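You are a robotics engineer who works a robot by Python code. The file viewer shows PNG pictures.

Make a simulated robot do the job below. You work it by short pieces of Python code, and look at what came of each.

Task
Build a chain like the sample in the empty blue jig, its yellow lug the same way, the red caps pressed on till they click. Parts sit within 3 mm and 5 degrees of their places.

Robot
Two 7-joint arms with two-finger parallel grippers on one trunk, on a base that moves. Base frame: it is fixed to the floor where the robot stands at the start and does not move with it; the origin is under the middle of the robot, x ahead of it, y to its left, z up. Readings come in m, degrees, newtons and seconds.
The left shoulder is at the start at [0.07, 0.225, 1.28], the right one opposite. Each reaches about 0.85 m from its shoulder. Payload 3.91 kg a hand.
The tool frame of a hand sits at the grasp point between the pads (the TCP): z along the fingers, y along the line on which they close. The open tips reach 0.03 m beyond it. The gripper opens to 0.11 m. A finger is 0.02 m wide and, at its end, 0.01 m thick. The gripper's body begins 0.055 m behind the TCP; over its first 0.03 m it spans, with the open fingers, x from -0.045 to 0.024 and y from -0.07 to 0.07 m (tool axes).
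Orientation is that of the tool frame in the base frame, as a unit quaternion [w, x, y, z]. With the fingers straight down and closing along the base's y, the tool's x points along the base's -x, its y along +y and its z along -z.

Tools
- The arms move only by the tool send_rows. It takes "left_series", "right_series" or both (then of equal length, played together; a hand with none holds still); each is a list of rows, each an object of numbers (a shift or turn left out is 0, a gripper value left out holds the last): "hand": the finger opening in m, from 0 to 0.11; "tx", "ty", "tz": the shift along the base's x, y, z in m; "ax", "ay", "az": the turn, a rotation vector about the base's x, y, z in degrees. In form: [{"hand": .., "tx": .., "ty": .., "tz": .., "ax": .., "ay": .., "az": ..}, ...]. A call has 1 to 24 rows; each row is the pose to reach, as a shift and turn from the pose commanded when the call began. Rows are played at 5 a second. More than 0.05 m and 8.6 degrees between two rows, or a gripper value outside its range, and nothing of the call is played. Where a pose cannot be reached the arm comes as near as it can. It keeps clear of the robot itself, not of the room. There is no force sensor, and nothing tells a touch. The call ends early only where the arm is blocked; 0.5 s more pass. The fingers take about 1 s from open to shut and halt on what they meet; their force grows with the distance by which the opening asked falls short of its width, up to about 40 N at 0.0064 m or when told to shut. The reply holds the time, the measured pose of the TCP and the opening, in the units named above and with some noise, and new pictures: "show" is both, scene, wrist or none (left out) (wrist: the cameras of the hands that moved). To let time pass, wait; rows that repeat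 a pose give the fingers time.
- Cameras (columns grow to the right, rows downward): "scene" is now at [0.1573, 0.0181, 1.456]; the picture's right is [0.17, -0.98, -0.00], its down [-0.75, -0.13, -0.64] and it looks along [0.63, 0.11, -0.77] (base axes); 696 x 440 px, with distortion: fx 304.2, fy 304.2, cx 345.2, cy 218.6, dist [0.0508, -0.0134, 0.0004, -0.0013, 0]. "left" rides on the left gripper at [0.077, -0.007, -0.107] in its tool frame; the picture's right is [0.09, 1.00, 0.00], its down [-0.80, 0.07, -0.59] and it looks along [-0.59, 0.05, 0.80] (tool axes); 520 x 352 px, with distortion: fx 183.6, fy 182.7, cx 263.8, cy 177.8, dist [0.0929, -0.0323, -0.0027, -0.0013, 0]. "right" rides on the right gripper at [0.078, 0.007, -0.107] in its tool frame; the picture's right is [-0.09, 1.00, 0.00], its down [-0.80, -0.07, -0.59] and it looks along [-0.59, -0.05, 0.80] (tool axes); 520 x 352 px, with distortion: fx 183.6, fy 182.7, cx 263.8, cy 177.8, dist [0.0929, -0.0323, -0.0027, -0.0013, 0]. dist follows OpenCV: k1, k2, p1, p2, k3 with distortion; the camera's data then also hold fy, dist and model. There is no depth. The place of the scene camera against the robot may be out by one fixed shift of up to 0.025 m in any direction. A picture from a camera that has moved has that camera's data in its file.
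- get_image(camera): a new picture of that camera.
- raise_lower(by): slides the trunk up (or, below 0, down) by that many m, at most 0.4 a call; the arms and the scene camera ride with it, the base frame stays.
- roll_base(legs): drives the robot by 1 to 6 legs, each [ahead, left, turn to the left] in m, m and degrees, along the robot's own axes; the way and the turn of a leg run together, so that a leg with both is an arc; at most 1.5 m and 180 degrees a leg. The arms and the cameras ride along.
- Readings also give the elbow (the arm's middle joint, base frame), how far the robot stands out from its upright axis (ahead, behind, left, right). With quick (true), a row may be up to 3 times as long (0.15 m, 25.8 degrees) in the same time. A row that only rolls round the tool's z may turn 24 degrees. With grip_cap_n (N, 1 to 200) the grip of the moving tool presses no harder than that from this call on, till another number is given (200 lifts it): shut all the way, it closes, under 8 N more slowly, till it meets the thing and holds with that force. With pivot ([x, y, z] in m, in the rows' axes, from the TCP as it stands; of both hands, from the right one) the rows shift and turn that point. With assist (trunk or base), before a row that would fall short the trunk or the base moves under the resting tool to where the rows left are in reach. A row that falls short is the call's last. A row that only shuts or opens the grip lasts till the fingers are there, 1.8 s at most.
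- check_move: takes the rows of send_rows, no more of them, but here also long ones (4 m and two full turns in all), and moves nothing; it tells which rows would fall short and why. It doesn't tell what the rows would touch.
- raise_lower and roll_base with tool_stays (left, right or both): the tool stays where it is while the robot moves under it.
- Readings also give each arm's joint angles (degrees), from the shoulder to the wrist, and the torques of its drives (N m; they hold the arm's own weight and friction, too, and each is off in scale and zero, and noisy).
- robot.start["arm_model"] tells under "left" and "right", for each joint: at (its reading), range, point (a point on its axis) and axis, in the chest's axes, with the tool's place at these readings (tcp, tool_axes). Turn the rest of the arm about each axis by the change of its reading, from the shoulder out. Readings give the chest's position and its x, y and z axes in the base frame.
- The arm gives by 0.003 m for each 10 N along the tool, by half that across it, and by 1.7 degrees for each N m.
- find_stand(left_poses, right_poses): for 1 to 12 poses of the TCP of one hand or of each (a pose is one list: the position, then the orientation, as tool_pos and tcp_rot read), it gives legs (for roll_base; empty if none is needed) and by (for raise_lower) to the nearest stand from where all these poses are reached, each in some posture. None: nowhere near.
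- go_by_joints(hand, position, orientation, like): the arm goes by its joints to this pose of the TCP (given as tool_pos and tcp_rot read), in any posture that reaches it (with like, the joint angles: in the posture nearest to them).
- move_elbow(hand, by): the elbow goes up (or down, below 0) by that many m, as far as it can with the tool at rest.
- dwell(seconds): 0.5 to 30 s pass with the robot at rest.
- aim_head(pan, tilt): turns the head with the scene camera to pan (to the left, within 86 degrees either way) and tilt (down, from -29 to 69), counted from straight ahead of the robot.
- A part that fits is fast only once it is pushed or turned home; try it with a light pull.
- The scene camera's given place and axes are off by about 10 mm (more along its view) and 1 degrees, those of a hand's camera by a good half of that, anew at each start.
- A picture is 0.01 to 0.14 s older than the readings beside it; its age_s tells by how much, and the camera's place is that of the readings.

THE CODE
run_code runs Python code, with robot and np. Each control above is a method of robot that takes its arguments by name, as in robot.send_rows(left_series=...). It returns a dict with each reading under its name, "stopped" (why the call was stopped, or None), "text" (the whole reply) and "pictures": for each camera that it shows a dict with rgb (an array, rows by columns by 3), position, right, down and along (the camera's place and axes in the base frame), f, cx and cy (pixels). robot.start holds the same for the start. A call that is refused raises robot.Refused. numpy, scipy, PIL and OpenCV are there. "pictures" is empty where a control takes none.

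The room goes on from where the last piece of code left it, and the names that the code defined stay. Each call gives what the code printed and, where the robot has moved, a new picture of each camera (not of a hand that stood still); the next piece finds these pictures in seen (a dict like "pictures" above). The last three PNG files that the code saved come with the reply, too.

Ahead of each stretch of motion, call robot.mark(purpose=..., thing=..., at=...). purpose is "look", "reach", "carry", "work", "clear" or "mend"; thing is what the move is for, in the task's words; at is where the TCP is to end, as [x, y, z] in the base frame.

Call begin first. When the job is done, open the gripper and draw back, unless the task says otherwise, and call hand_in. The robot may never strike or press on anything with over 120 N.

Request:
begin()

```text
The code runs in /workdir/runs/start0.
t: 0.0
left_tool_pos: [0.487, 0.2422, 1.1441]
left_tcp_rot: [0.0, 0.001, 1.0, 0.0]
left_finger_gap: 0.1098
left_joint angles: [130.4, 43.6, -120.8, 100.6, -83.8, 27.2, 140.8]
left_joint torques: [20.48, -3.6, 7.9, -6.89, 0.02, 0.12, 0.14]
left_elbow: [0.2507, 0.4213, 1.4202]
right_tool_pos: [0.407, -0.1761, 1.1291]
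right_tcp_rot: [-0.001, 0.0, 1.0, 0.0]
right_finger_gap: 0.11
right_joint angles: [126.7, 45.5, -109.6, 120.3, -83.8, 25.2, 161.9]
right_joint torques: [13.93, -0.63, 6.77, -2.68, 0.0, 0.0, 0.04]
right_elbow: [0.2539, -0.4258, 1.4087]
trunk travel left (down, up): [-0.775, 0.165]
robot x, y, heading: [0.0001, -0.0004, 0.0]
stands out: [0.539, 0.265, 0.499, 0.498]
chest position: [0.0059, 0.001, 1.2796]
chest axes: [[1.0, 0.0, -0.004], [0.0, 1.0, -0.0002], [0.004, 0.0002, 1.0]]
head pan, tilt: [10.0, 49.8]
at 0 s; pictures: scene, right, left
```

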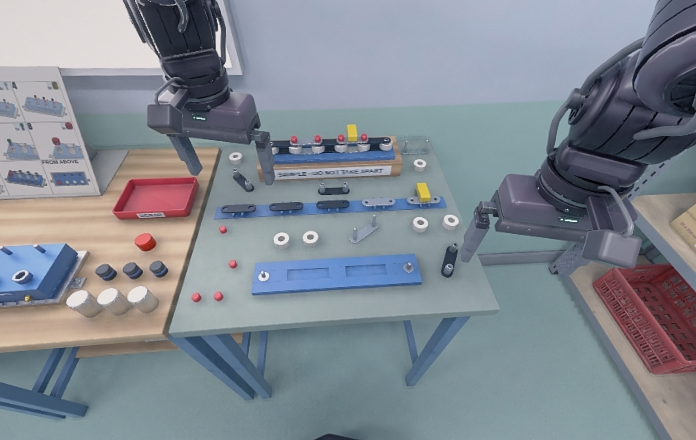

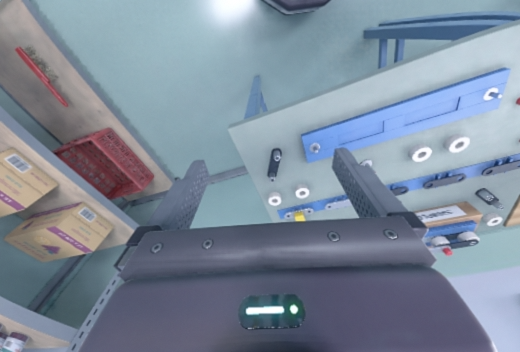

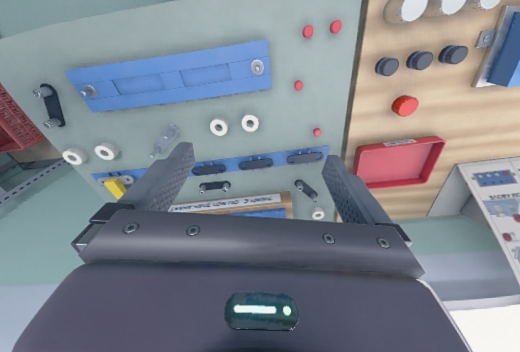

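```python
from PIL import Image
import cv2
print(robot.start.keys())
for k,v in robot.start['pictures'].items():
    print(k,{a:(b if a!='rgb' else b.shape) for a,b in v.items()})
print(robot.start['arm_model'])
def crop(img,box,s,name):
    im=Image.fromarray(img).crop(box); im=im.resize((im.width*s,im.height*s),Image.LANCZOS); im.save(name)
S=robot.start['pictures']['scene']['rgb']
crop(S,(200,110,480,310),5,'a.png')
crop(S,(250,115,440,200),8,'b.png')
crop(S,(0,60,130,210),8,'c.png')
```

```text
dict_keys(['stopped', 'text', 't', 'left_tool_pos', 'left_tcp_rot', 'left_finger_gap', 'left_joint angles', 'left_joint torques', 'left_elbow', 'right_tool_pos', 'right_tcp_rot', 'right_finger_gap', 'right_joint angles', 'right_joint torques', 'right_elbow', 'trunk travel left (down, up)', 'robot x, y, heading', 'stands out', 'chest position', 'chest axes', 'head pan, tilt', 'pictures', 'arm_model'])
scene {'position': array([0.1573, 0.0181, 1.456 ]), 'right': array([ 1.731e-01, -9.849e-01, -5.000e-04]), 'down': array([-0.7548, -0.1323, -0.6425]), 'along': array([ 0.6327,  0.1116, -0.7663]), 'f': 304.2, 'cx': 345.2, 'cy': 218.6, 'fy': 304.2, 'dist': array([ 0.0508, -0.0134,  0.0004, -0.0013,  0.    ]), 'model': 'radial', 'age_s': 0.033, 'rgb': (440, 696, 3)}
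right {'position': array([ 0.3297, -0.1695,  1.2359]), 'right': array([0.0896, 0.996 , 0.    ]), 'down': array([ 0.8018, -0.0721,  0.5933]), 'along': array([ 0.5909, -0.0532, -0.805 ]), 'f': 183.6, 'cx': 263.8, 'cy': 177.8, 'fy': 182.7, 'dist': array([ 0.0929, -0.0323, -0.0027, -0.0013,  0.    ]), 'model': 'radial', 'age_s': 0.048, 'rgb': (352, 520, 3)}
left {'position': array([0.4096, 0.2357, 1.2511]), 'right': array([-8.840e-02,  9.961e-01,  1.000e-04]), 'down': array([0.8016, 0.0711, 0.5936]), 'along': array([ 0.5913,  0.0526, -0.8047]), 'f': 183.6, 'cx': 263.8, 'cy': 177.8, 'fy': 182.7, 'dist': array([ 0.0929, -0.0323, -0.0027, -0.0013,  0.    ]), 'model': 'radial', 'age_s': 0.052, 'rgb': (352, 520, 3)}
{'left': {'at': [130.37, 43.56, -120.83, 100.65, -83.81, 27.25, 140.76], 'range': [[-66.0, 170.0], [-23.0, 147.0], [-147.0, 147.0], [2.0, 144.0], [-84.0, 84.0], [-115.0, 115.0], [-172.0, 172.0]], 'point': [[0.0649, 0.1548, 0.0005], [0.0649, 0.2248, 0.0005], [0.1144, 0.2868, 0.0429], [0.2456, 0.4191, 0.1419], [0.4496, 0.2197, 0.1252], [0.4767, 0.2415, 0.0587], [0.4771, 0.2415, 0.0037]], 'axis': [[0.0, -1.0, -0.0002], [-0.6507, -0.0001, 0.7593], [-0.5502, -0.689, -0.4717], [0.2907, 0.3715, -0.8818], [-0.6854, -0.5622, -0.4628], [-0.6325, 0.7746, -0.0044], [-0.0071, -0.0002, 1.0]], 'slides': [False, False, False, False, False, False, False], 'tcp': [0.4781, 0.2415, -0.1313], 'tool_axes': [[-1.0, 0.0001, -0.0071], [0.0001, 1.0, 0.0002], [0.0071, 0.0002, -1.0]]}, 'right': {'at': [126.67, 45.47, -109.63, 120.34, -83.75, 25.17, 161.88], 'range': [[-66.0, 170.0], [-23.0, 147.0], [-147.0, 147.0], [2.0, 144.0], [-84.0, 84.0], [-115.0, 115.0], [-172.0, 172.0]], 'point': [[0.0649, -0.1552, 0.0004], [0.0649, -0.2252, 0.0004], [0.1154, -0.2894, 0.0383], [0.2479, -0.4259, 0.1294], [0.366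, -0.1664, 0.1105], [0.3968, -0.1764, 0.0428], [0.3972, -0.1764, -0.0122]], 'axis': [[0.0, -1.0, -0.0002], [0.6003, 0.0001, -0.7997], [0.5608, -0.713, 0.4209], [-0.3739, 0.2354, 0.8971], [0.8571, -0.2817, 0.4312], [0.3114, 0.9503, 0.0017], [0.0067, -0.0004, -1.0]], 'slides': [False, False, False, False, False, False, False], 'tcp': [0.3981, -0.1765, -0.1472], 'tool_axes': [[-1.0, 0.0005, -0.0067], [0.0005, 1.0, -0.0004], [0.0067, -0.0004, -1.0]]}}
at 0 s; pictures: a.png, b.png, c.png
```

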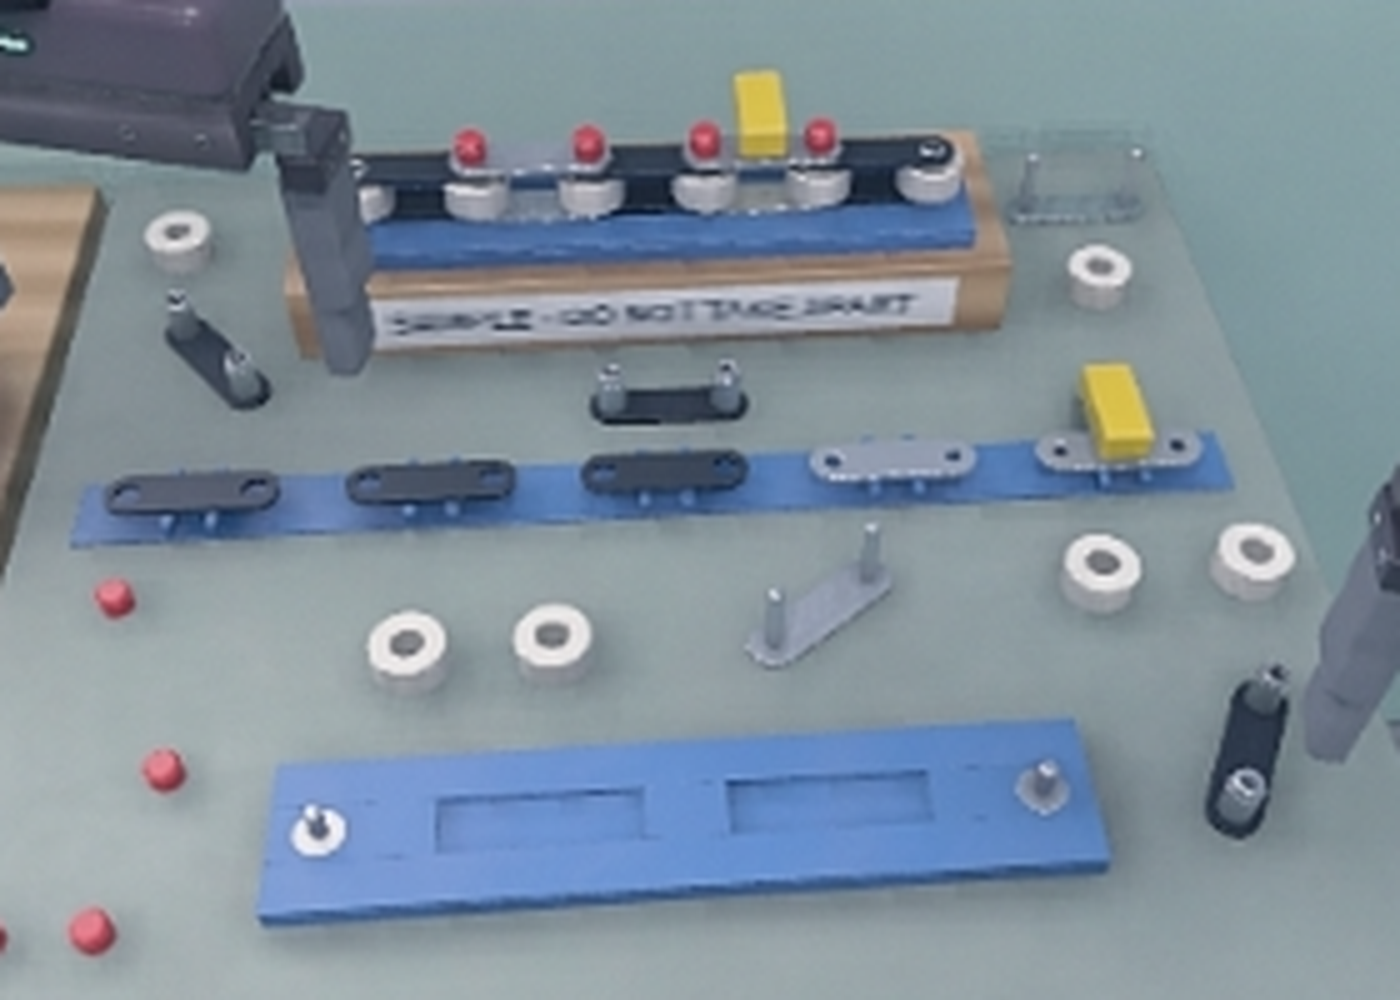

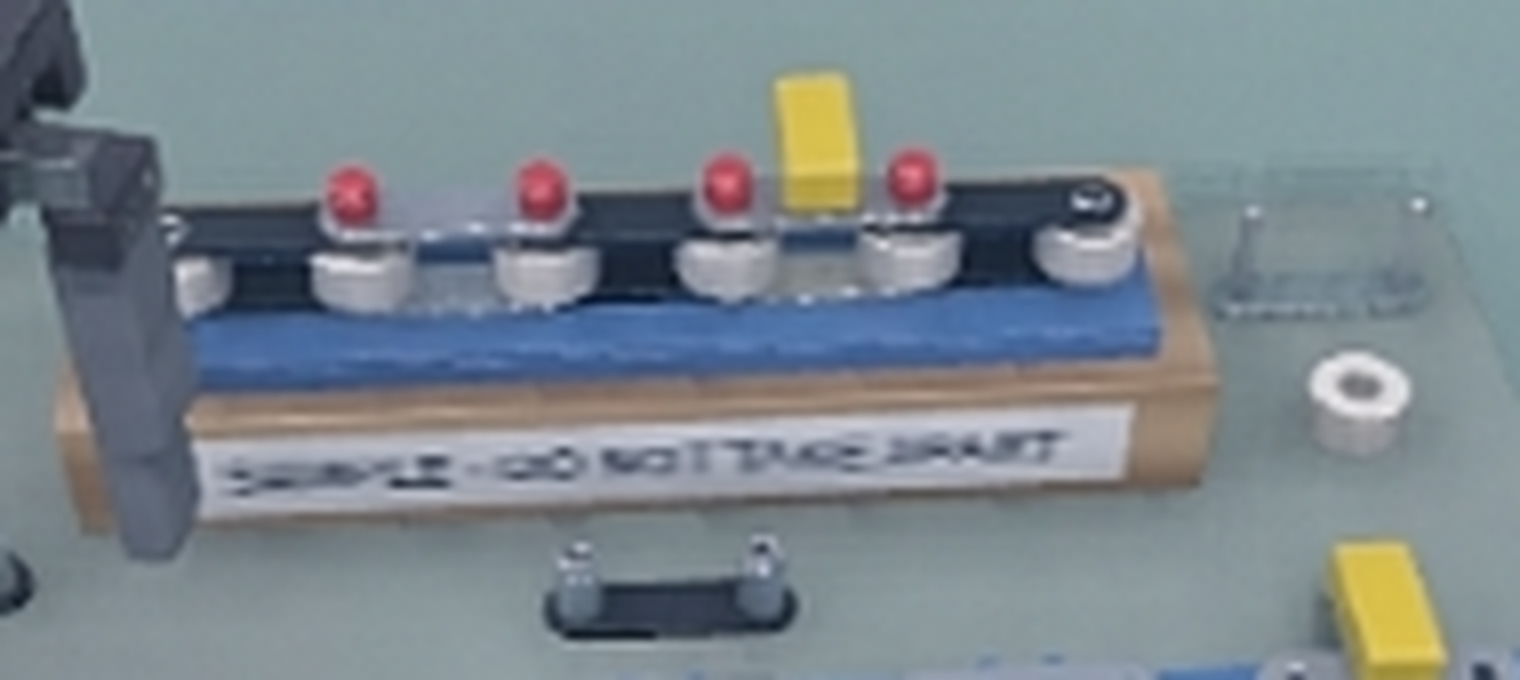

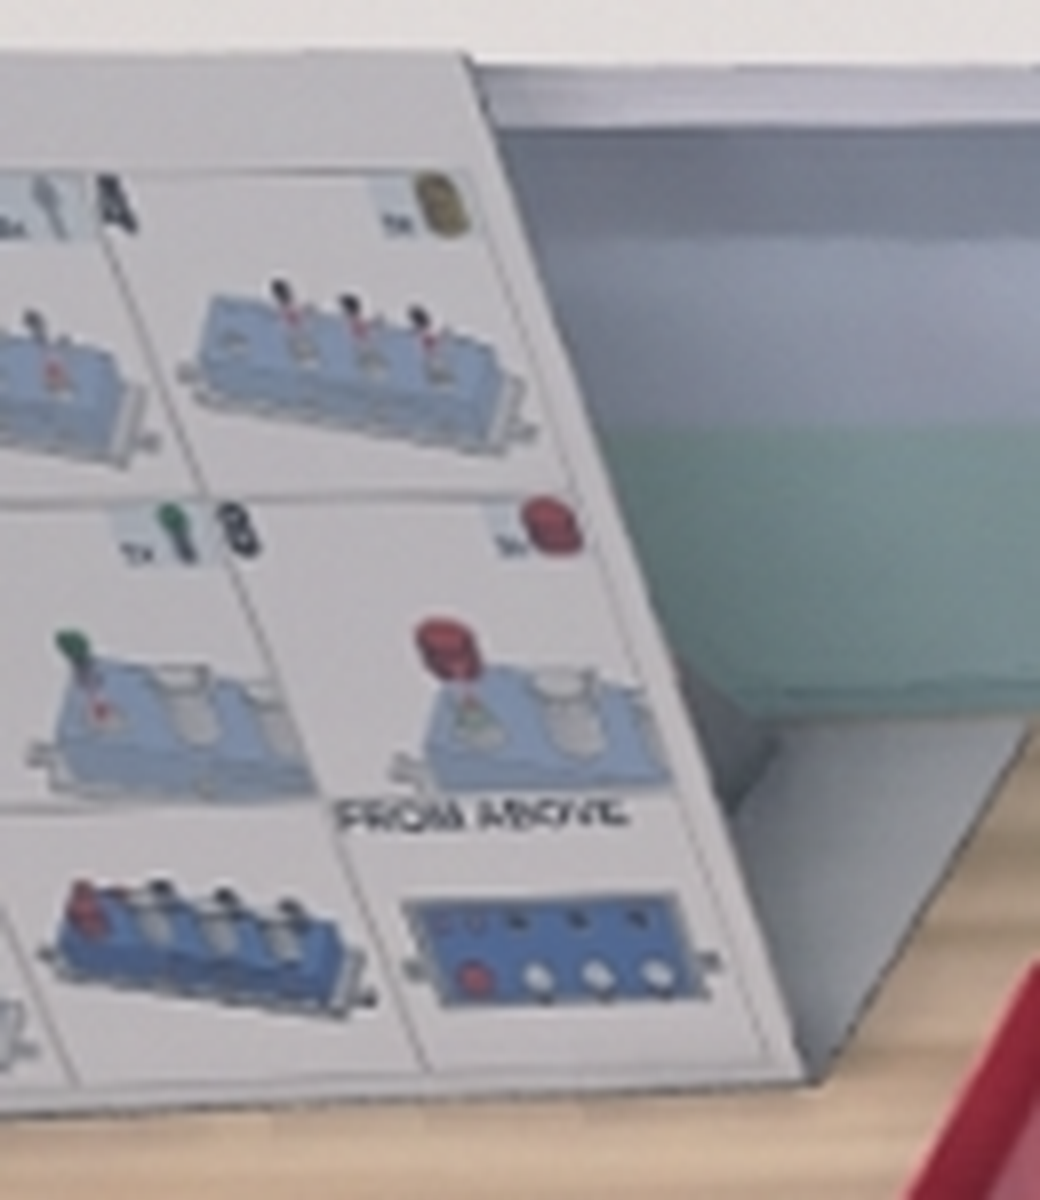

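```python
import time
def grab(cam,n=6):
    ps=[robot.get_image(camera=cam) for _ in range(n)]
    ps=[p['pictures'][cam] for p in ps]
    o=dict(ps[-1]); o['rgb']=np.clip(np.mean([p['rgb'].astype(float) for p in ps],0)+.5,0,255).astype(np.uint8)
    for k in ['position','right','down','along']:
        o[k]=np.mean([p[k] for p in ps],0)
    print(cam,'std',np.std([p['position'] for p in ps],0),np.std([p['along'] for p in ps],0))
    return o
r=robot.get_image(camera='scene'); print(r.keys()); print(r['text'])
S0=grab('scene'); L0=grab('left'); R0=grab('right')
crop(L0['rgb'],(20,0,380,240),4,'a.png')
crop(R0['rgb'],(220,40,520,270),5,'b.png')
crop(S0['rgb'],(170,120,500,340),5,'c.png')
```

```text
dict_keys(['stopped', 'text', 'taken', 'pictures'])
taken
scene std [0.00000000e+00 0.00000000e+00 2.22044605e-16] [1.11022302e-16 1.38777878e-17 1.11022302e-16]
left std [0. 0. 0.] [0.00000000e+00 0.00000000e+00 1.11022302e-16]
right std [5.55111512e-17 0.00000000e+00 0.00000000e+00] [0.0000000e+00 6.9388939e-18 0.0000000e+00]
at 0 s; pictures: a.png, b.png, c.png
```

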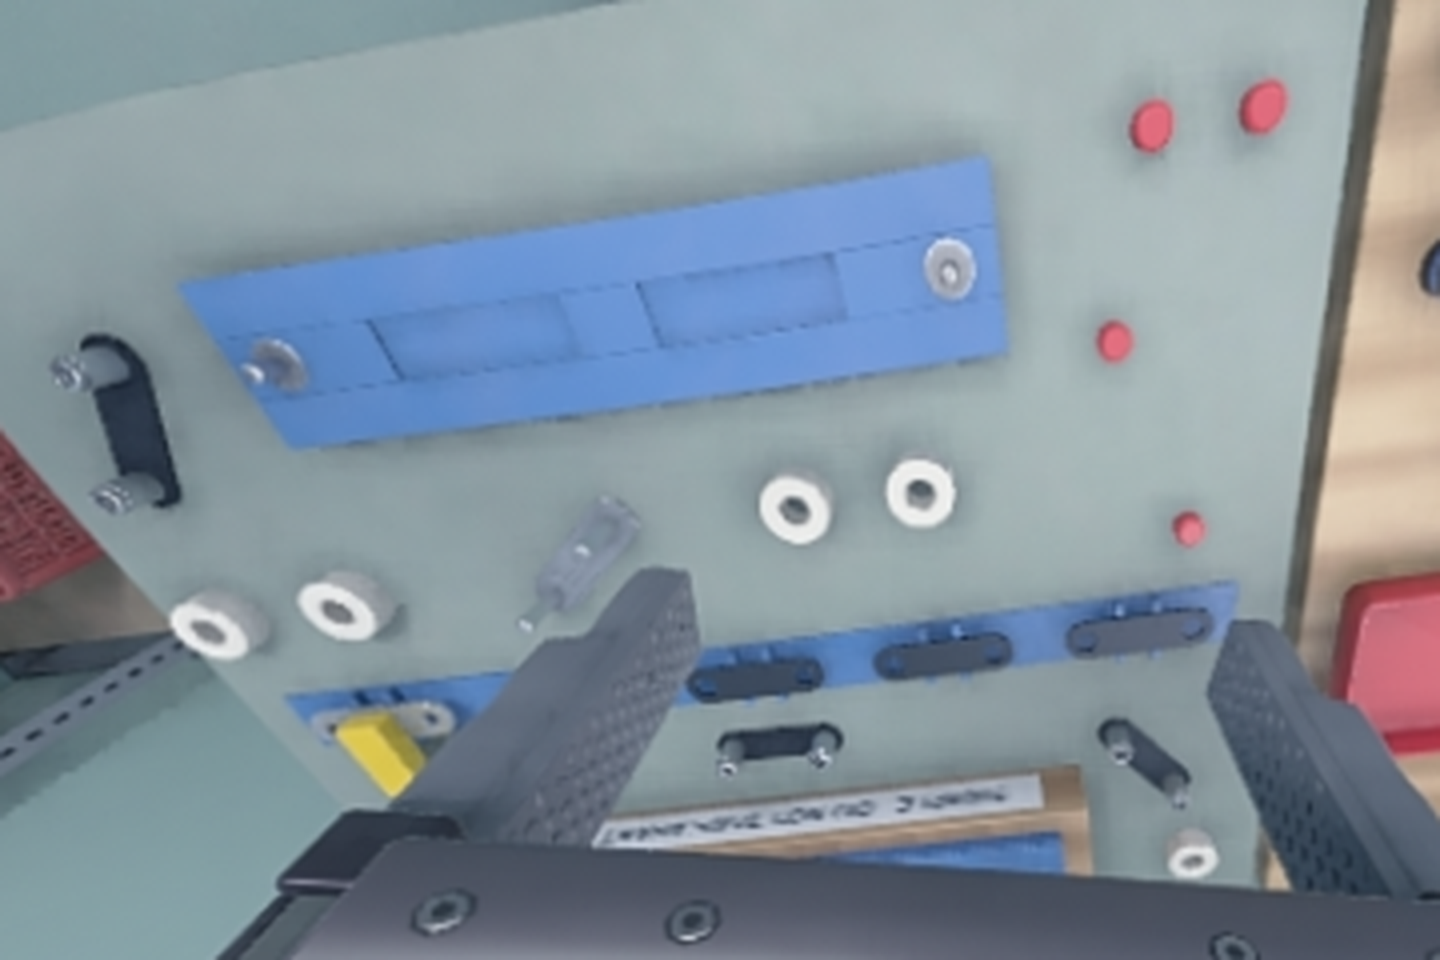

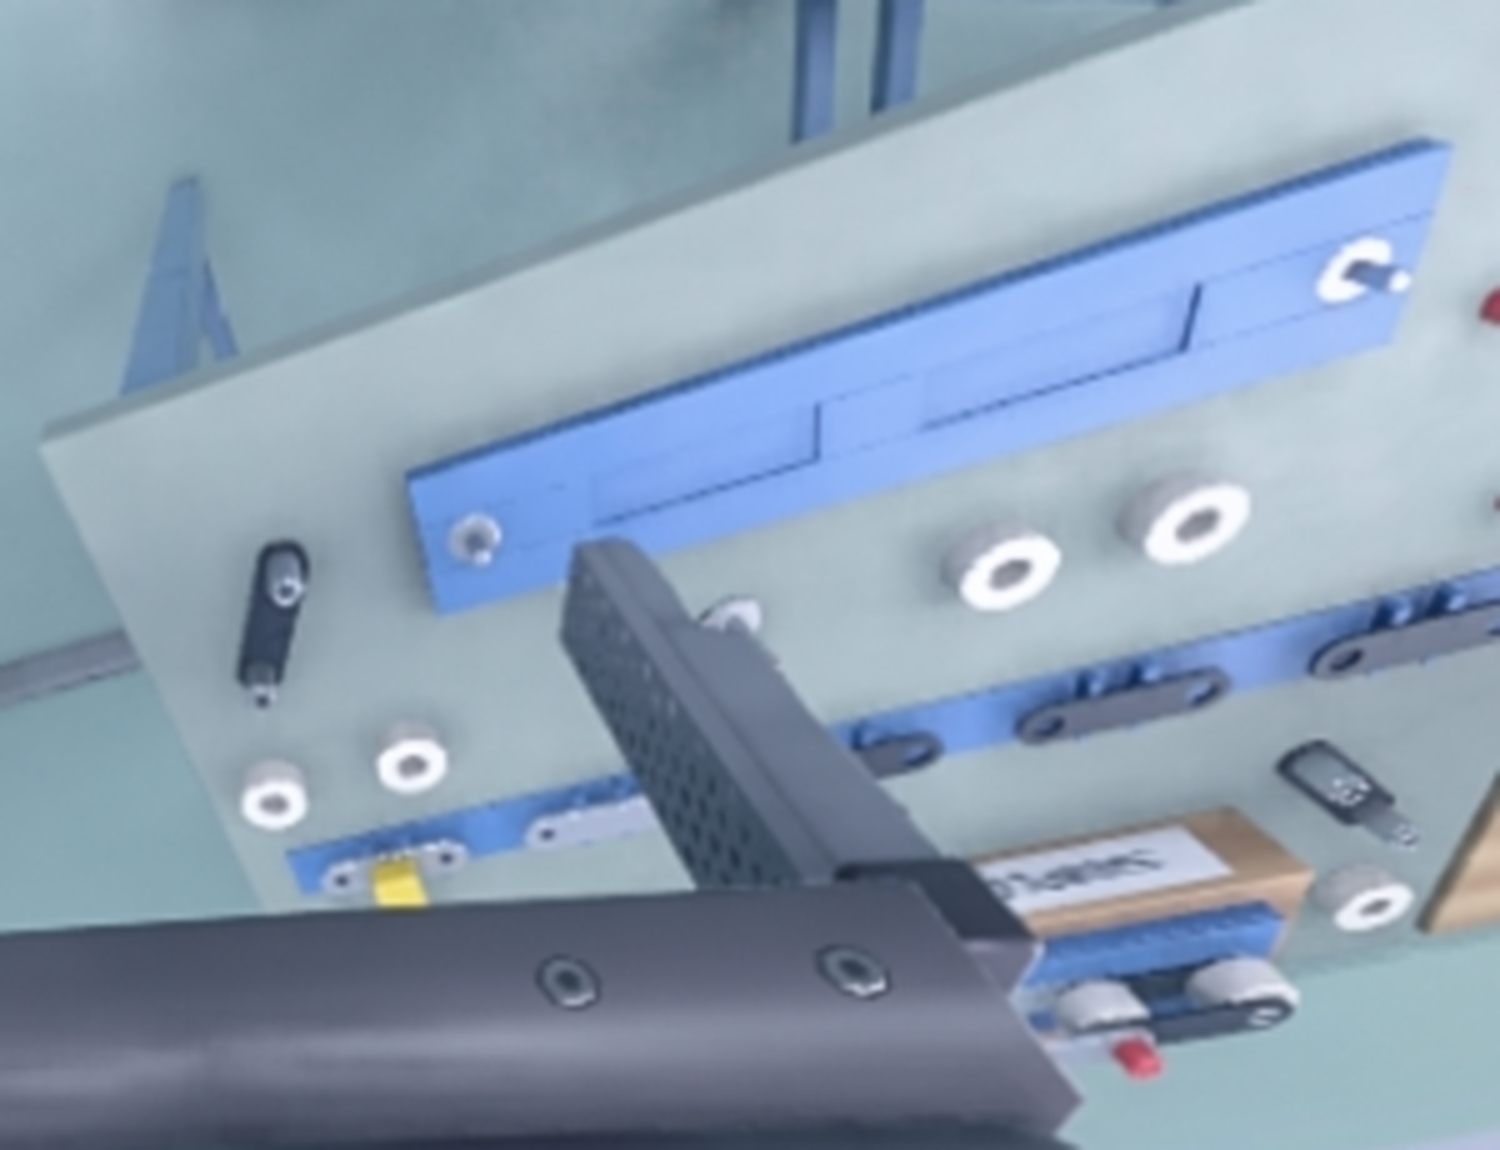

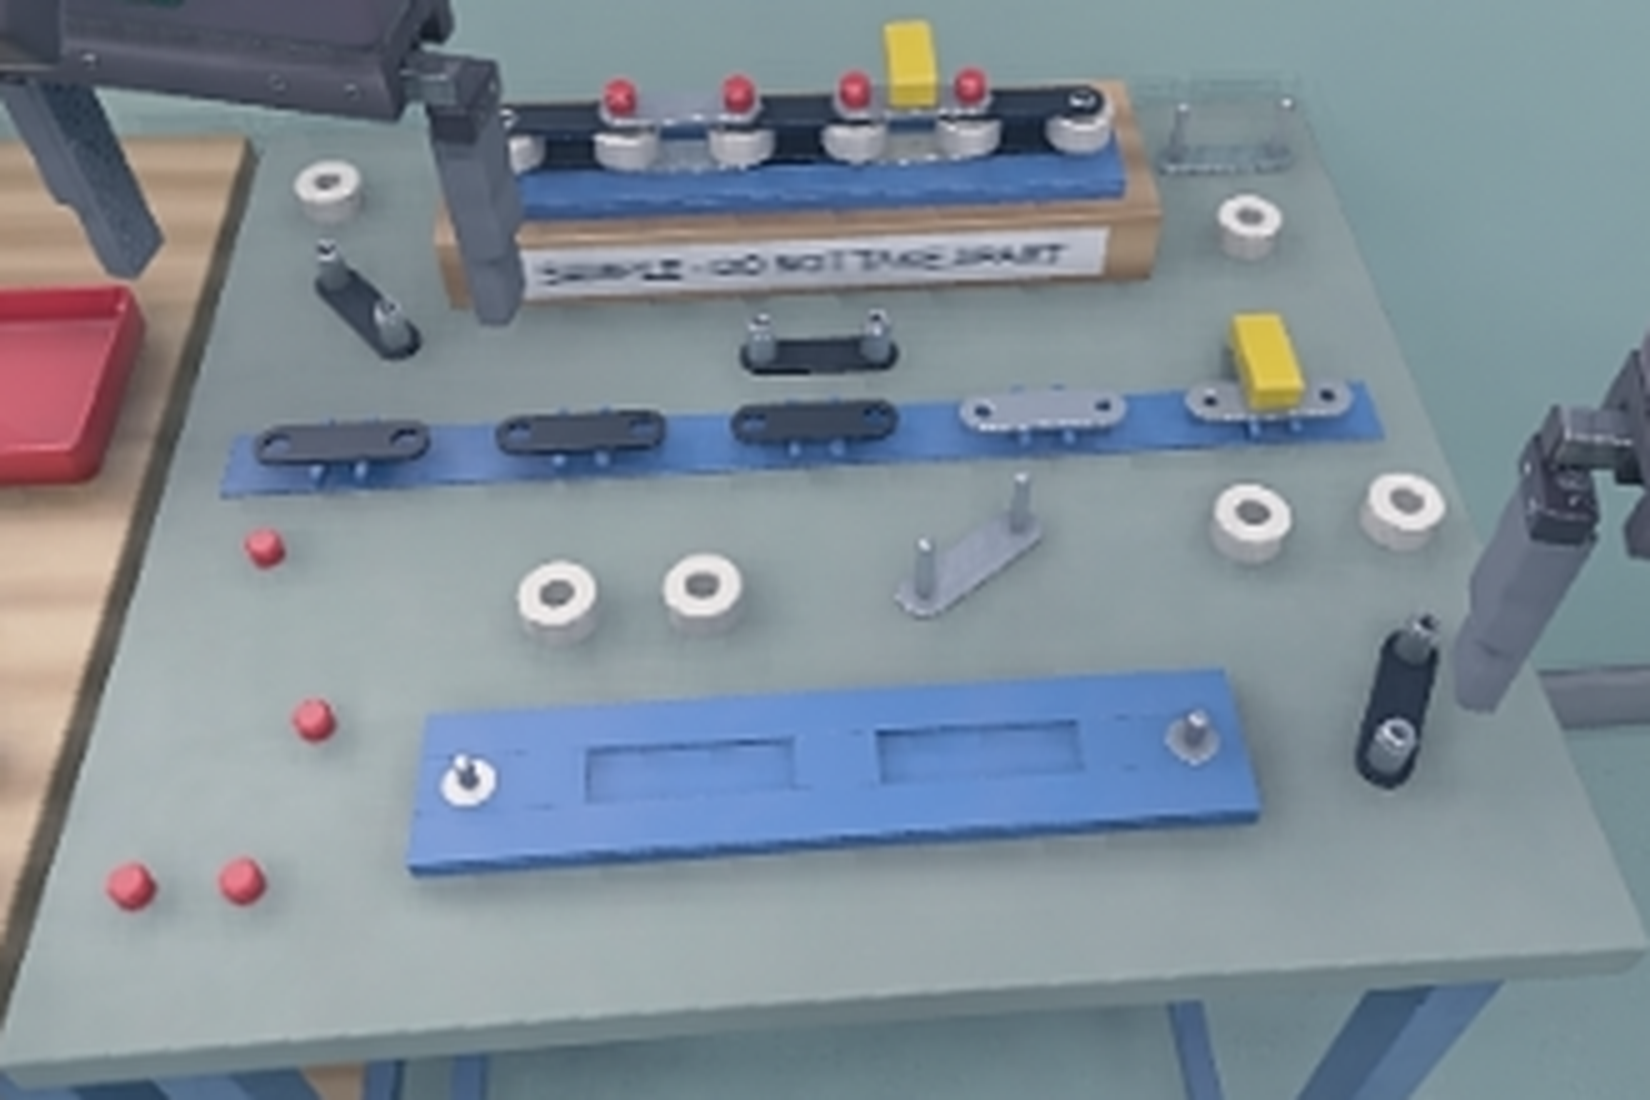

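```python
from scipy.spatial.transform import Rotation as Rot
from scipy.optimize import least_squares
def camR(p): 
    M=np.stack([p['right'],p['down'],p['along']],1); U,_,Vt=np.linalg.svd(M); return U@Vt
def Kof(p): return np.array([[p['f'],0,p['cx']],[0,p['fy'],p['cy']],[0,0,1.]])
def projc(p,Xc):
    Xc=np.atleast_2d(Xc); x=Xc[:,0]/Xc[:,2]; y=Xc[:,1]/Xc[:,2]; k1,k2,p1,p2,k3=p['dist']
    r2=x*x+y*y; d=1+k1*r2+k2*r2*r2+k3*r2**3
    xd=x*d+2*p1*x*y+p2*(r2+2*x*x); yd=y*d+p1*(r2+2*y*y)+2*p2*x*y
    return np.stack([p['f']*xd+p['cx'],p['fy']*yd+p['cy']],1)
def pose(p,c):
    R=camR(p); return R@Rot.from_rotvec(c[3:]).as_matrix(), p['position']+R@c[:3]
def proj(p,X,c):
    R,t=pose(p,c); return projc(p,(np.atleast_2d(X)-t)@R)
def ray(p,uv,c):
    R,t=pose(p,c)
    n=cv2.undistortPointsIter(np.array(uv,float).reshape(-1,1,2),Kof(p),np.array(p['dist']),None,None,(3,50,1e-9)).reshape(-1,2)
    d=np.c_[n,np.ones(len(n))]@R.T
    return t,d
def onz(p,uv,z,c):
    t,d=ray(p,uv,c); return t+d*((z-t[2])/d[:,2])[:,None]
def cv(d,x0,y0,s): return {k:(x0+v[0]/s-.5,y0+v[1]/s-.5) for k,v in d.items()}
oS=cv(dict(jNL=(408,866),jNR=(1260,812),jFL=(428,714),jFR=(1224,670),rA=(557,594),rB=(703,586),rC=(1252,512),rD=(1405,501),rE=(328,182),c1=(130,882),c2=(242,877),c3=(313,715),c4=(264,543),pL=(462,762),pR=(1198,718),g1a=(924,542),g1b=(1022,478),b1a=(1395,736),b1b=(1427,624),b2a=(761,321),b2b=(879,318),b3a=(388,307),b3b=(325,248),kLa=(585,748),kRa=(877,731)),170,120,5)
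oL=cv(dict(jNL=(989,156),jNR=(180,286),jFL=(1008,355),jFR=(291,448),rA=(920,493),rB=(795,509),rC=(337,611),rD=(209,631),rE=(1192,860),c1=(1265,106),c2=(1153,126),c3=(1115,343),c4=(1190,530),pL=(950,274),pR=(251,375),g1a=(582,551),g1b=(526,624),b1a=(66,374),b1b=(109,499),b2a=(823,758),b2b=(728,768),b3a=(1120,749),b3b=(1181,797)),20,0,4)
oR=cv(dict(jNL=(1451,147),jNR=(408,480),jFL=(1392,343),jFR=(442,614),rA=(1197,523),rB=(1010,572),rC=(412,765),rD=(274,803),rE=(1373,906),pL=(1401,281),pR=(481,556),b1a=(286,590),b1b=(262,697),b3a=(1350,793),b3b=(1405,832)),220,40,5)
del oS['kLa'],oS['kRa']
views=[('scene',S0,oS),('left',L0,oL),('right',R0,oR)]
names=sorted(oS)
def res(x):
    C={'scene':x[:6],'left':x[6:12],'right':x[12:18]}; P=dict(zip(names,x[18:].reshape(-1,3)))
    r=[]
    for cam,p,o in views:
        ks=list(o); r.append(((proj(p,np.array([P[k] for k in ks]),C[cam])-np.array([o[k] for k in ks]))/0.4).ravel())
    r.append(x[:6]/np.array([.015]*3+[.015]*3)); r.append(x[6:18]/np.array(([.004]*3+[.008]*3)*2))
    for g in (['jNL','jNR','jFL','jFR'],['rA','rB','rC','rD','rE'],['c1','c2','c3','c4'],['b1a','b1b','b2a','b2b','b3a','b3b'],['pL','pR'],['g1a','g1b']):
        z=np.array([P[k][2] for k in g]); r.append((z-z.mean())/0.0003)
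    return np.concatenate(r)
x0=np.r_[np.zeros(18),np.concatenate([onz(S0,oS[k],0.85,np.zeros(6))[0] for k in names])]
sol=least_squares(res,x0); x=sol.x
np.set_printoptions(precision=4,suppress=True,linewidth=150)
C={'scene':x[:6],'left':x[6:12],'right':x[12:18]}; P=dict(zip(names,x[18:].reshape(-1,3)))
print(sol.cost,C)
for k in names: print(k,P[k])
for a,b in [('pL','pR'),('g1a','g1b'),('b1a','b1b'),('b2a','b2b'),('b3a','b3b'),('jNL','jNR'),('jNL','jFL')]: print(a,b,np.linalg.norm(P[a]-P[b]),np.degrees(np.arctan2(*(P[b]-P[a])[[1,0]])))
```

```text
25.719609903962265 {'scene': array([ 0.0101, -0.0073,  0.0114, -0.0206,  0.0114, -0.0013]), 'left': array([ 0.0005,  0.0007,  0.0006, -0.0025,  0.0056, -0.0045]), 'right': array([-0.0002, -0.0013, -0.0014, -0.0012, -0.    ,  0.0044])}
b1a [ 0.537  -0.1592  0.8773]
b1b [ 0.5973 -0.1743  0.8772]
b2a [0.734  0.1647 0.8772]
b2b [0.7479 0.1029 0.8772]
b3a [0.7088 0.3605 0.8773]
b3b [0.7454 0.4098 0.8772]
c1 [0.3888 0.3495 0.8622]
c2 [0.3981 0.3068 0.8622]
c3 [0.4746 0.3086 0.8622]
c4 [0.5608 0.3692 0.8622]
g1a [0.5899 0.0544 0.8957]
g1b [0.6363 0.0154 0.8957]
jFL [0.4828 0.2596 0.8638]
jFR [ 0.566  -0.0872  0.8638]
jNL [0.4135 0.2419 0.8636]
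jNR [ 0.4979 -0.1038  0.8636]
pL [0.4526 0.2294 0.8822]
pR [ 0.5272 -0.0748  0.8821]
rA [0.5508 0.2204 0.8695]
rB [0.5667 0.155  0.8695]
rC [ 0.6555 -0.0983  0.8695]
rD [ 0.6761 -0.1718  0.8695]
rE [0.8117 0.4377 0.8695]
pL pR 0.3131549536718472 -76.23156750024374
g1a g1b 0.06065403379950015 -40.099942441924426
b1a b1b 0.06210550437830953 -14.094253512607985
b2a b2b 0.06336516104775225 -77.3511435138003
b3a b3b 0.06142140247485122 53.34834954338524
jNL jNR 0.3558309237379871 -76.27665905848471
jNL jFL 0.07145331061967268 14.298873826120872
at 0 s; pictures: none, as the robot has not moved
```

```python
def sp(X,Y,z): return onz(S0,(170+X/5-.5,120+Y/5-.5),z,C['scene'])[0]
E=dict(rF=(1250,216,.8695),g2a=(1184,108,.8957),g2b=(1288,103,.8957),
 p1a=(275,443,.868),p1b=(406,438,.868),p2a=(517,433,.868),p2b=(644,428,.868),p3a=(752,423,.868),p3b=(877,418,.868),p4a=(983,411,.868),p4b=(1104,406,.868),p5a=(1210,401,.868),p5b=(1328,396,.868),
 tNR=(1647,950,.85),tNL=(0,1062,.85),tFR=(1300,76,.85),sNR=(1150,277,.85),sNL=(452,306,.85),
 sc1=(619,92,.93),sc2=(738,88,.93),sc3=(854,85,.93),sc4=(970,81,.93))
for k,v in E.items(): P[k]=sp(*v); print(k,P[k])
def quat(yaw,tilt=0):
    R=Rot.from_euler('z',yaw,degrees=True)*Rot.from_euler('y',180-tilt,degrees=True)
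    q=R.as_quat(); return [q[3],q[0],q[1],q[2]]
def ps(p,z,yaw): return [float(p[0]),float(p[1]),z]+[float(a) for a in quat(yaw)]
g2=(P['g2a']+P['g2b'])/2
J=(P['pL']+P['pR'])/2
Lp=[ps(P['rE'],.885,14),ps(P['rE'],.95,14),ps(P['c1'],.885,14),ps(P['pL'],.9,14),ps(J,.9,14),ps(P['b3b'],.89,-37)]
Rp=[ps(g2,.9,14),ps(g2,.98,14),ps(P['rF'],.885,14),ps(P['pR'],.9,14),ps(J,.9,14),ps(P['b1a'],.89,76)]
r=robot.find_stand(left_poses=Lp,right_poses=Rp); print(r)
```

```text
rF [ 0.8754 -0.093   0.8695]
g2a [ 0.9336 -0.0483  0.8957]
g2b [ 0.9488 -0.1085  0.8957]
p1a [0.6164 0.3861 0.868 ]
p1b [0.6309 0.3238 0.868 ]
p2a [0.6438 0.2704 0.868 ]
p2b [0.6583 0.2084 0.868 ]
p3a [0.6713 0.1552 0.868 ]
p3b [0.6858 0.0928 0.868 ]
p4a [0.7002 0.0397 0.868 ]
p4b [ 0.7146 -0.0215  0.868 ]
p5a [ 0.7276 -0.0754  0.868 ]
p5b [ 0.7418 -0.1356  0.868 ]
tNR [ 0.4706 -0.2618  0.85  ]
tNL [0.3176 0.3699 0.85  ]
tFR [ 1.0426 -0.1258  0.85  ]
sNR [ 0.8358 -0.0409  0.85  ]
sNL [0.7425 0.3432 0.85  ]
sc1 [0.8445 0.2653 0.93  ]
sc2 [0.8603 0.2015 0.93  ]
sc3 [0.8747 0.1384 0.93  ]
sc4 [0.89   0.0749 0.93  ]
{'stopped': None, 'text': 'legs: [[0.3, 0.0, 0.0], [0.0, 0.0, 15.0]]\nby: 0.1', 'legs': [[0.3, 0.0, 0.0], [0.0, 0.0, 15.0]], 'by': 0.1, 'pictures': {}}
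at 0 s; pictures: scene
```

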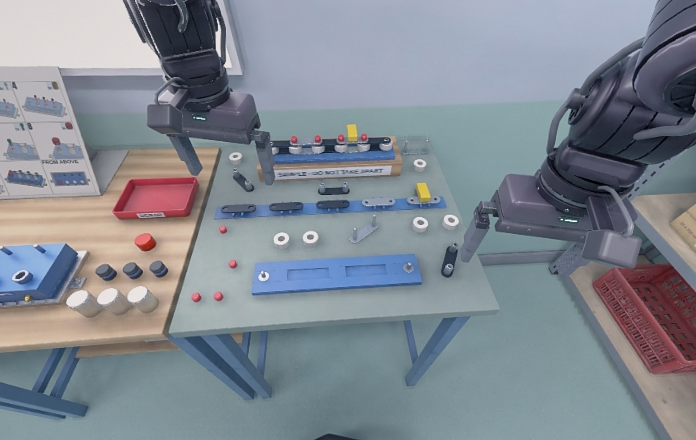

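```python
AM=robot.start['arm_model']
def fk(side,q,allp=False):
    m=AM[side]; R=np.eye(3); t=np.zeros(3); pts=[]
    for i in range(7):
        a=np.array(m['axis'][i]); a=a/np.linalg.norm(a); p=np.array(m['point'][i])
        pts.append(R@p+t)
        Ri=Rot.from_rotvec(a*np.radians(q[i]-m['at'][i])).as_matrix()
        t=t+R@(p-Ri@p); R=R@Ri
    T=R@np.array(m['tcp'])+t; A=R@np.array(m['tool_axes']).T
    return (T,A,pts) if allp else (T,A)
def Rtool(yaw,tilt=0): return (Rot.from_euler('z',yaw,degrees=True)*Rot.from_euler('y',180-tilt,degrees=True)).as_matrix()
def ik(side,p,R,q0=None):
    m=AM[side]; lo,hi=np.array(m['range']).T
    q0=np.clip(np.array(m['at'] if q0 is None else q0),lo+1e-3,hi-1e-3)
    def f(q):
        T,A=fk(side,q); return np.r_[(T-p)*1000,np.degrees(Rot.from_matrix(A@R.T).as_rotvec())*3,(q-q0)*0.002]
    s=least_squares(f,q0,bounds=(lo,hi),max_nfev=60); return s.x,np.linalg.norm(s.fun[:6])
t0=time.time()
for dz in (-0.42,-0.32,-0.22):
  print('tcp z rel chest',dz)
  for x_ in (0.25,0.3,0.4,0.5,0.55,0.6,0.65,0.7):
    s=''
    for y_ in (0.1,0,-0.1,-0.25):
        q,e=ik('right',np.array([x_,y_,dz]),Rtool(0)); s+=' | %.0f %s'%(e,q.round().astype(int))
    print(x_,s)
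print(time.time()-t0)
crop(S0['rgb'],(140,290,520,440),4,'a.png'); crop(R0['rgb'],(200,0,520,130),4,'b.png')
```

```text
tcp z rel chest -0.42
0.25  | 32 [ 51   3 -88  95 -84 -36 172] | 26 [ 51  22 -88 113 -84 -36 172] | 7 [ 53  39 -90 124 -84 -36 172] | 0 [  91   67 -133  133  -56  -27  147]
0.3  | 17 [ 59  -1 -91  87 -84 -29 172] | 13 [ 59  19 -91 105 -84 -30 172] | 0 [  70   35 -103  118  -76  -26  172] | 0 [  94   61 -133  125  -56  -19  148]
0.4  | 0 [  80   -8 -110   73  -70   -4  172] | 0 [  84    9 -114   91  -66   -6  172] | 0 [  91   25 -122  103  -59   -6  166] | 0 [  92   52 -124  107  -58   -8  143]
0.5  | 0 [  81  -18 -118   43  -67   12  156] | 0 [  87    2 -119   68  -62    8  159] | 0 [  89   18 -120   80  -60    4  153] | 0 [  89   40 -120   84  -60    2  135]
0.55  | 10 [  83  -23 -132   33  -57   27  158] | 0 [  86   -6 -125   51  -60   18  153] | 0 [  89   11 -124   65  -58   13  148] | 0 [  86   33 -117   69  -62    7  129]
0.6  | 28 [  85  -23 -147   32  -40   38  169] | 0 [  82  -18 -143   26  -55   39  150] | 0 [  85    2 -126   44  -60   22  139] | 0 [  85   22 -122   50  -61   17  124]
0.65  | 49 [  80  -23 -147   23  -38   37  165] | 22 [  78  -19 -147   16  -48   42  150] | 6 [  78  -11 -147   16  -52   45  141] | 0 [  82    6 -145   25  -50   43  130]
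0.7  | 75 [  77  -23 -147   15  -35   36  162] | 49 [  77  -18 -147   13  -41   40  152] | 33 [  78  -10 -147   14  -44   43  143] | 25 [  77    2 -147   13  -44   46  131]
tcp z rel chest -0.32
0.25  | 65 [ 69   5 -87 103 -84 -12 172] | 57 [ 66  28 -85 124 -84 -16 172] | 35 [ 69  48 -86 138 -84 -15 172] | 4 [ 74  77 -90 144 -84 -14 156]
0.3  | 47 [ 77   1 -91  95 -84  -6 172] | 41 [ 75  23 -89 115 -84 -10 172] | 21 [ 78  42 -91 129 -84 -11 172] | 0 [ 107   69 -124  137  -73   -8  155]
0.4  | 6 [ 85  -4 -95  79 -84  -3 172] | 4 [ 85  15 -95  98 -84  -5 172] | 0 [ 103   29 -116  112  -68    3  171] | 0 [ 107   56 -123  117  -70    1  148]
0.5  | 0 [  93  -13 -110   56  -74   15  160] | 0 [  99    5 -115   78  -68   14  163] | 0 [ 102   21 -119   89  -66   12  158] | 0 [ 103   44 -119   93  -69    8  139]
0.55  | 0 [  96  -23 -129   40  -65   35  159] | 0 [  97    0 -116   61  -70   18  153] | 0 [ 101   15 -121   75  -65   18  151] | 0 [ 100   36 -118   79  -70   12  132]
0.6  | 18 [  98  -23 -143   39  -46   45  170] | 0 [  92  -11 -120   35  -73   26  139] | 0 [  99    7 -125   57  -65   25  143] | 0 [  96   27 -116   60  -72   16  124]
0.65  | 37 [  94  -23 -147   30  -41   47  168] | 10 [  90  -20 -147   21  -57   51  148] | 0 [  93   -7 -140   30  -63   44  136] | 0 [  92   12 -125   32  -72   30  114]
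0.7  | 60 [  90  -23 -147   21  -39   45  165] | 36 [  88  -18 -147   18  -49   48  150] | 21 [  89  -10 -147   19  -54   50  139] | 15 [  89    3 -147   18  -57   51  124]
tcp z rel chest -0.22
0.25  | 83 [ 99  -5 -92  97 -84  22 172] | 79 [ 91  25 -85 124 -84  14 172] | 54 [ 93  51 -84 142 -84  13 172] | 30 [ 134   71 -127  144  -84   20  159]
0.3  | 62 [102  -4 -94  93 -84  21 172] | 58 [ 97  21 -90 116 -84  16 172] | 36 [100  44 -91 133 -84  14 172] | 0 [ 129   70 -121  143  -84   13  160]
0.4  | 18 [103  -5 -97  81 -84  17 172] | 15 [103  15 -96 101 -84  14 172] | 0 [ 109   33 -103  116  -81   13  172] | 0 [ 122   58 -119  121  -80   13  150]
0.5  | 0 [ 107  -12 -109   60  -79   25  162] | 0 [ 110    7 -110   81  -76   23  163] | 0 [ 112   23 -113   92  -75   20  157] | 0 [ 116   44 -119   96  -78   17  139]
0.55  | 0 [ 105  -22 -120   38  -79   37  150] | 0 [ 107    1 -112   64  -78   25  152] | 0 [ 111   17 -116   77  -75   24  149] | 0 [ 113   37 -119   82  -78   20  132]
0.6  | 14 [ 112  -23 -143   44  -46   56  172] | 0 [ 105  -10 -123   42  -77   37  141] | 0 [ 111    7 -126   61  -70   35  143] | 0 [ 111   26 -125   65  -76   28  126]
0.65  | 32 [ 107  -23 -147   34  -42   57  171] | 8 [ 103  -19 -147   27  -62   59  147] | 0 [ 105   -7 -140   35  -70   51  134] | 0 [ 106   12 -135   40  -74   42  118]
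0.7  | 55 [ 101  -23 -147   25  -42   54  166] | 33 [ 100  -18 -147   22  -55   56  149] | 20 [ 100  -10 -147   23  -62   56  136] | 15 [ 100    3 -147   22  -67   54  118]
18.13075613975525
at 0 s; pictures: a.png, b.png
```

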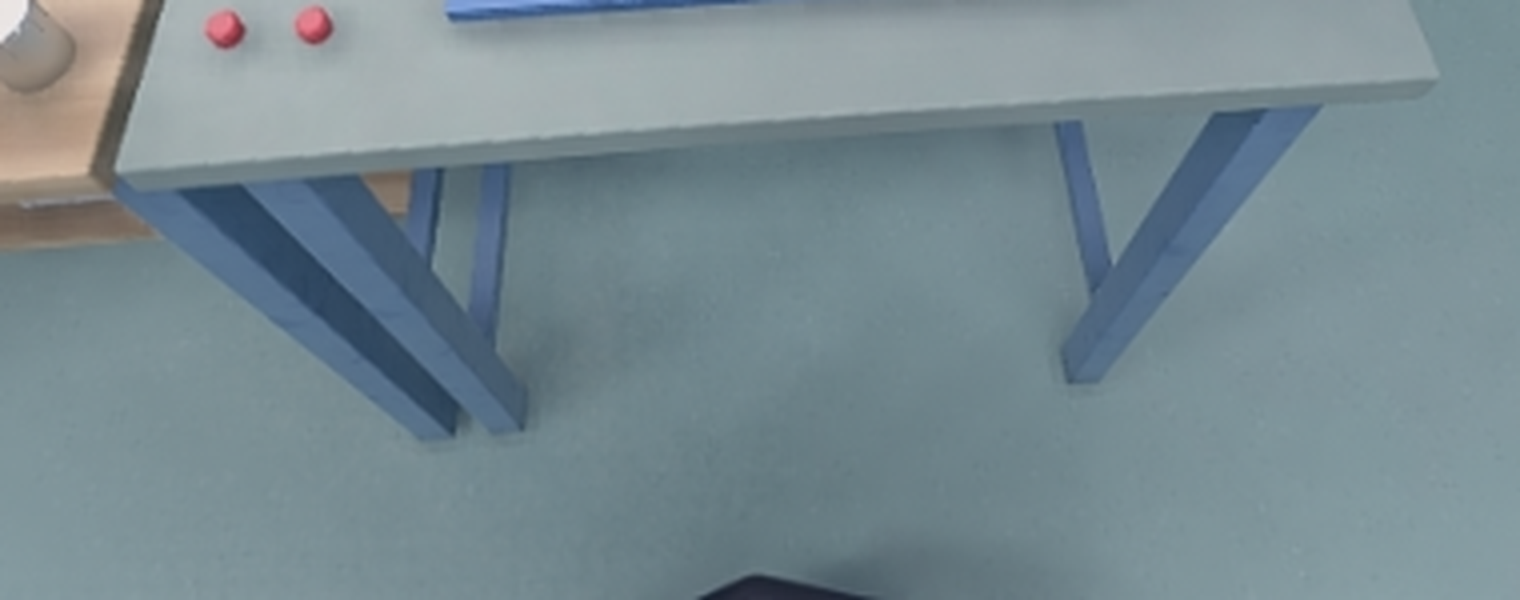

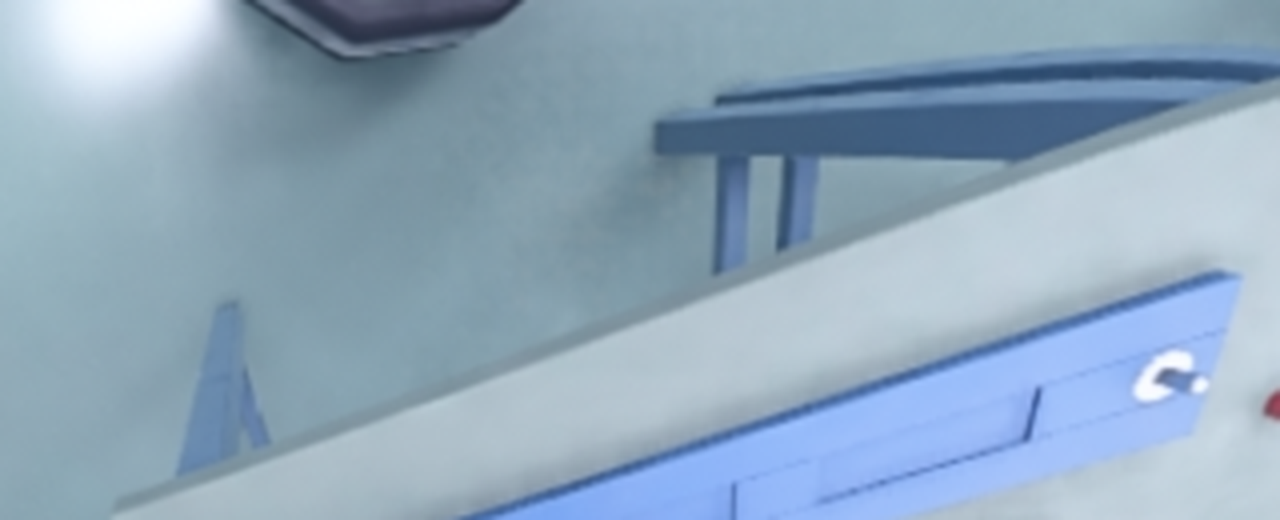

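```python
def tri(obs):
    A=np.zeros((3,3)); b=np.zeros(3)
    for p,uv,c in obs:
        t,d=ray(p,uv,c); d=d[0]/np.linalg.norm(d[0]); M=np.eye(3)-np.outer(d,d); A+=M; b+=M@t
    return np.linalg.solve(A,b)
TH=np.radians(13.75); V=np.array([np.cos(TH),np.sin(TH),0]); U=np.array([-np.sin(TH),np.cos(TH),0])
def vu(p): return np.array([p@V,p@U,p[2]])
for z in (0.1,0.2,0.3):
    print(z,onz(S0,(140+757/4,290+575/4),z,C['scene']),onz(R0,[(200+350/4,58/4),(200+465/4,42/4),(200+245/4,0),(200+365/4,38/4),(200+480/4,25/4)],z,C['right']).round(3).tolist())
for n,uv in dict(legL=(523,430),legL0=(490,432),legR=(1068,382),legR2=(1100,381)).items(): print(n,vu(onz(S0,(140+uv[0]/4,290+uv[1]/4),0,C['scene'])[0]))
for k in sorted(P): print(k,vu(P[k]))
```

```text
0.1 [[0.2605 0.0702 0.1   ]] [[0.264, -0.053, 0.1], [0.264, 0.074, 0.1], [0.208, -0.166, 0.1], [0.249, -0.036, 0.1], [0.252, 0.089, 0.1]]
0.2 [[0.2539 0.0658 0.2   ]] [[0.269, -0.063, 0.2], [0.27, 0.053, 0.2], [0.218, -0.166, 0.2], [0.256, -0.048, 0.2], [0.259, 0.067, 0.2]]
0.3 [[0.2474 0.0614 0.3   ]] [[0.275, -0.073, 0.3], [0.275, 0.031, 0.3], [0.229, -0.166, 0.3], [0.263, -0.06, 0.3], [0.265, 0.044, 0.3]]
legL [0.4145 0.2435 0.    ]
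legL0 [0.4155 0.2768 0.    ]
legR [ 0.4163 -0.3235  0.    ]
legR2 [ 0.415  -0.3573  0.    ]
b1a [ 0.4838 -0.2822  0.8773]
b1b [ 0.5387 -0.3112  0.8772]
b2a [ 0.7521 -0.0145  0.8772]
b2b [ 0.7509 -0.0778  0.8772]
b3a [0.7742 0.1817 0.8773]
b3b [0.8215 0.2208 0.8772]
c1 [0.4607 0.2471 0.8622]
c2 [0.4596 0.2034 0.8622]
c3 [0.5343 0.187  0.8622]
c4 [0.6325 0.2253 0.8622]
g1a [ 0.5859 -0.0874  0.8957]
g1b [ 0.6217 -0.1363  0.8957]
g2a [ 0.8953 -0.2688  0.8957]
g2b [ 0.8959 -0.3309  0.8957]
jFL [0.5306 0.1374 0.8638]
jFR [ 0.529  -0.2192  0.8638]
jNL [0.4592 0.1367 0.8636]
jNR [ 0.459  -0.2191  0.8636]
p1a [0.6905 0.2285 0.868 ]
p1b [0.6898 0.1646 0.868 ]
p2a [0.6896 0.1097 0.868 ]
p2b [0.689 0.046 0.868]
p3a [ 0.6889 -0.0088  0.868 ]
p3b [ 0.6882 -0.0729  0.868 ]
p4a [ 0.6896 -0.1278  0.868 ]
p4b [ 0.689  -0.1908  0.868 ]
p5a [ 0.6889 -0.2462  0.868 ]
p5b [ 0.6883 -0.3081  0.868 ]
pL [0.4942 0.1152 0.8822]
pR [ 0.4943 -0.1979  0.8821]
rA [0.5874 0.0832 0.8695]
rB [0.5873 0.0158 0.8695]
rC [ 0.6133 -0.2513  0.8695]
rD [ 0.6159 -0.3276  0.8695]
rE [0.8925 0.2322 0.8695]
rF [ 0.8282 -0.2984  0.8695]
sNL [0.8028 0.1569 0.85  ]
sNR [ 0.8021 -0.2384  0.85  ]
sc1 [0.8834 0.057  0.93  ]
sc2 [ 0.8835 -0.0088  0.93  ]
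sc3 [ 0.8826 -0.0735  0.93  ]
sc4 [ 0.8823 -0.1388  0.93  ]
tFR [ 0.9828 -0.37    0.85  ]
tNL [0.3964 0.2838 0.85  ]
tNR [ 0.3949 -0.3662  0.85  ]
at 0 s; pictures: none, as the robot has not moved
```

```python
robot.mark(purpose='look',thing='the blue jig and the room in front of the trunk',at=[0.407,-0.176,1.129])
r=robot.aim_head(pan=0,tilt=63); print(r['text'])
S1=grab('scene',3); print({a:b for a,b in S1.items() if a!='rgb'})
crop(S1['rgb'],(100,0,560,440),3,'a.png')
```

```text
t: 1.1
left_tool_pos: [0.4874, 0.2422, 1.1444]
left_tcp_rot: [-0.001, 0.001, 1.0, 0.0]
left_finger_gap: 0.1098
left_joint angles: [130.4, 43.5, -120.8, 100.5, -83.9, 27.3, 140.6]
left_joint torques: [20.11, -3.6, 7.57, -6.85, 0.06, 0.12, 0.06]
left_elbow: [0.2511, 0.4213, 1.4208]
right_tool_pos: [0.4074, -0.1761, 1.1296]
right_tcp_rot: [-0.001, 0.0, 1.0, -0.001]
right_finger_gap: 0.11
right_joint angles: [126.7, 45.4, -109.6, 120.2, -83.8, 25.3, 161.8]
right_joint torques: [13.6, -0.74, 6.58, -3.05, 0.04, -0.04, 0.01]
right_elbow: [0.2546, -0.4264, 1.4071]
trunk travel left (down, up): [-0.775, 0.165]
robot x, y, heading: [0.0001, -0.0004, 0.0]
stands out: [0.54, 0.265, 0.498, 0.497]
chest position: [0.0059, 0.001, 1.2796]
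chest axes: [[1.0, 0.0, -0.004], [0.0, 1.0, -0.0002], [0.004, 0.0002, 1.0]]
head pan, tilt: [0.0, 63.0]
scene std [0. 0. 0.] [0. 0. 0.]
{'position': array([0.1369, 0.0003, 1.4347]), 'right': array([ 0.0002, -1.    ,  0.0002]), 'down': array([-0.8931, -0.0002, -0.4499]), 'along': array([ 0.4499, -0.0001, -0.8931]), 'f': 304.2, 'cx': 345.2, 'cy': 218.6, 'fy': 304.2, 'dist': array([ 0.0508, -0.0134,  0.0004, -0.0013,  0.    ]), 'model': 'radial', 'age_s': 0.045}
at 1 s; pictures: scene, a.png
```

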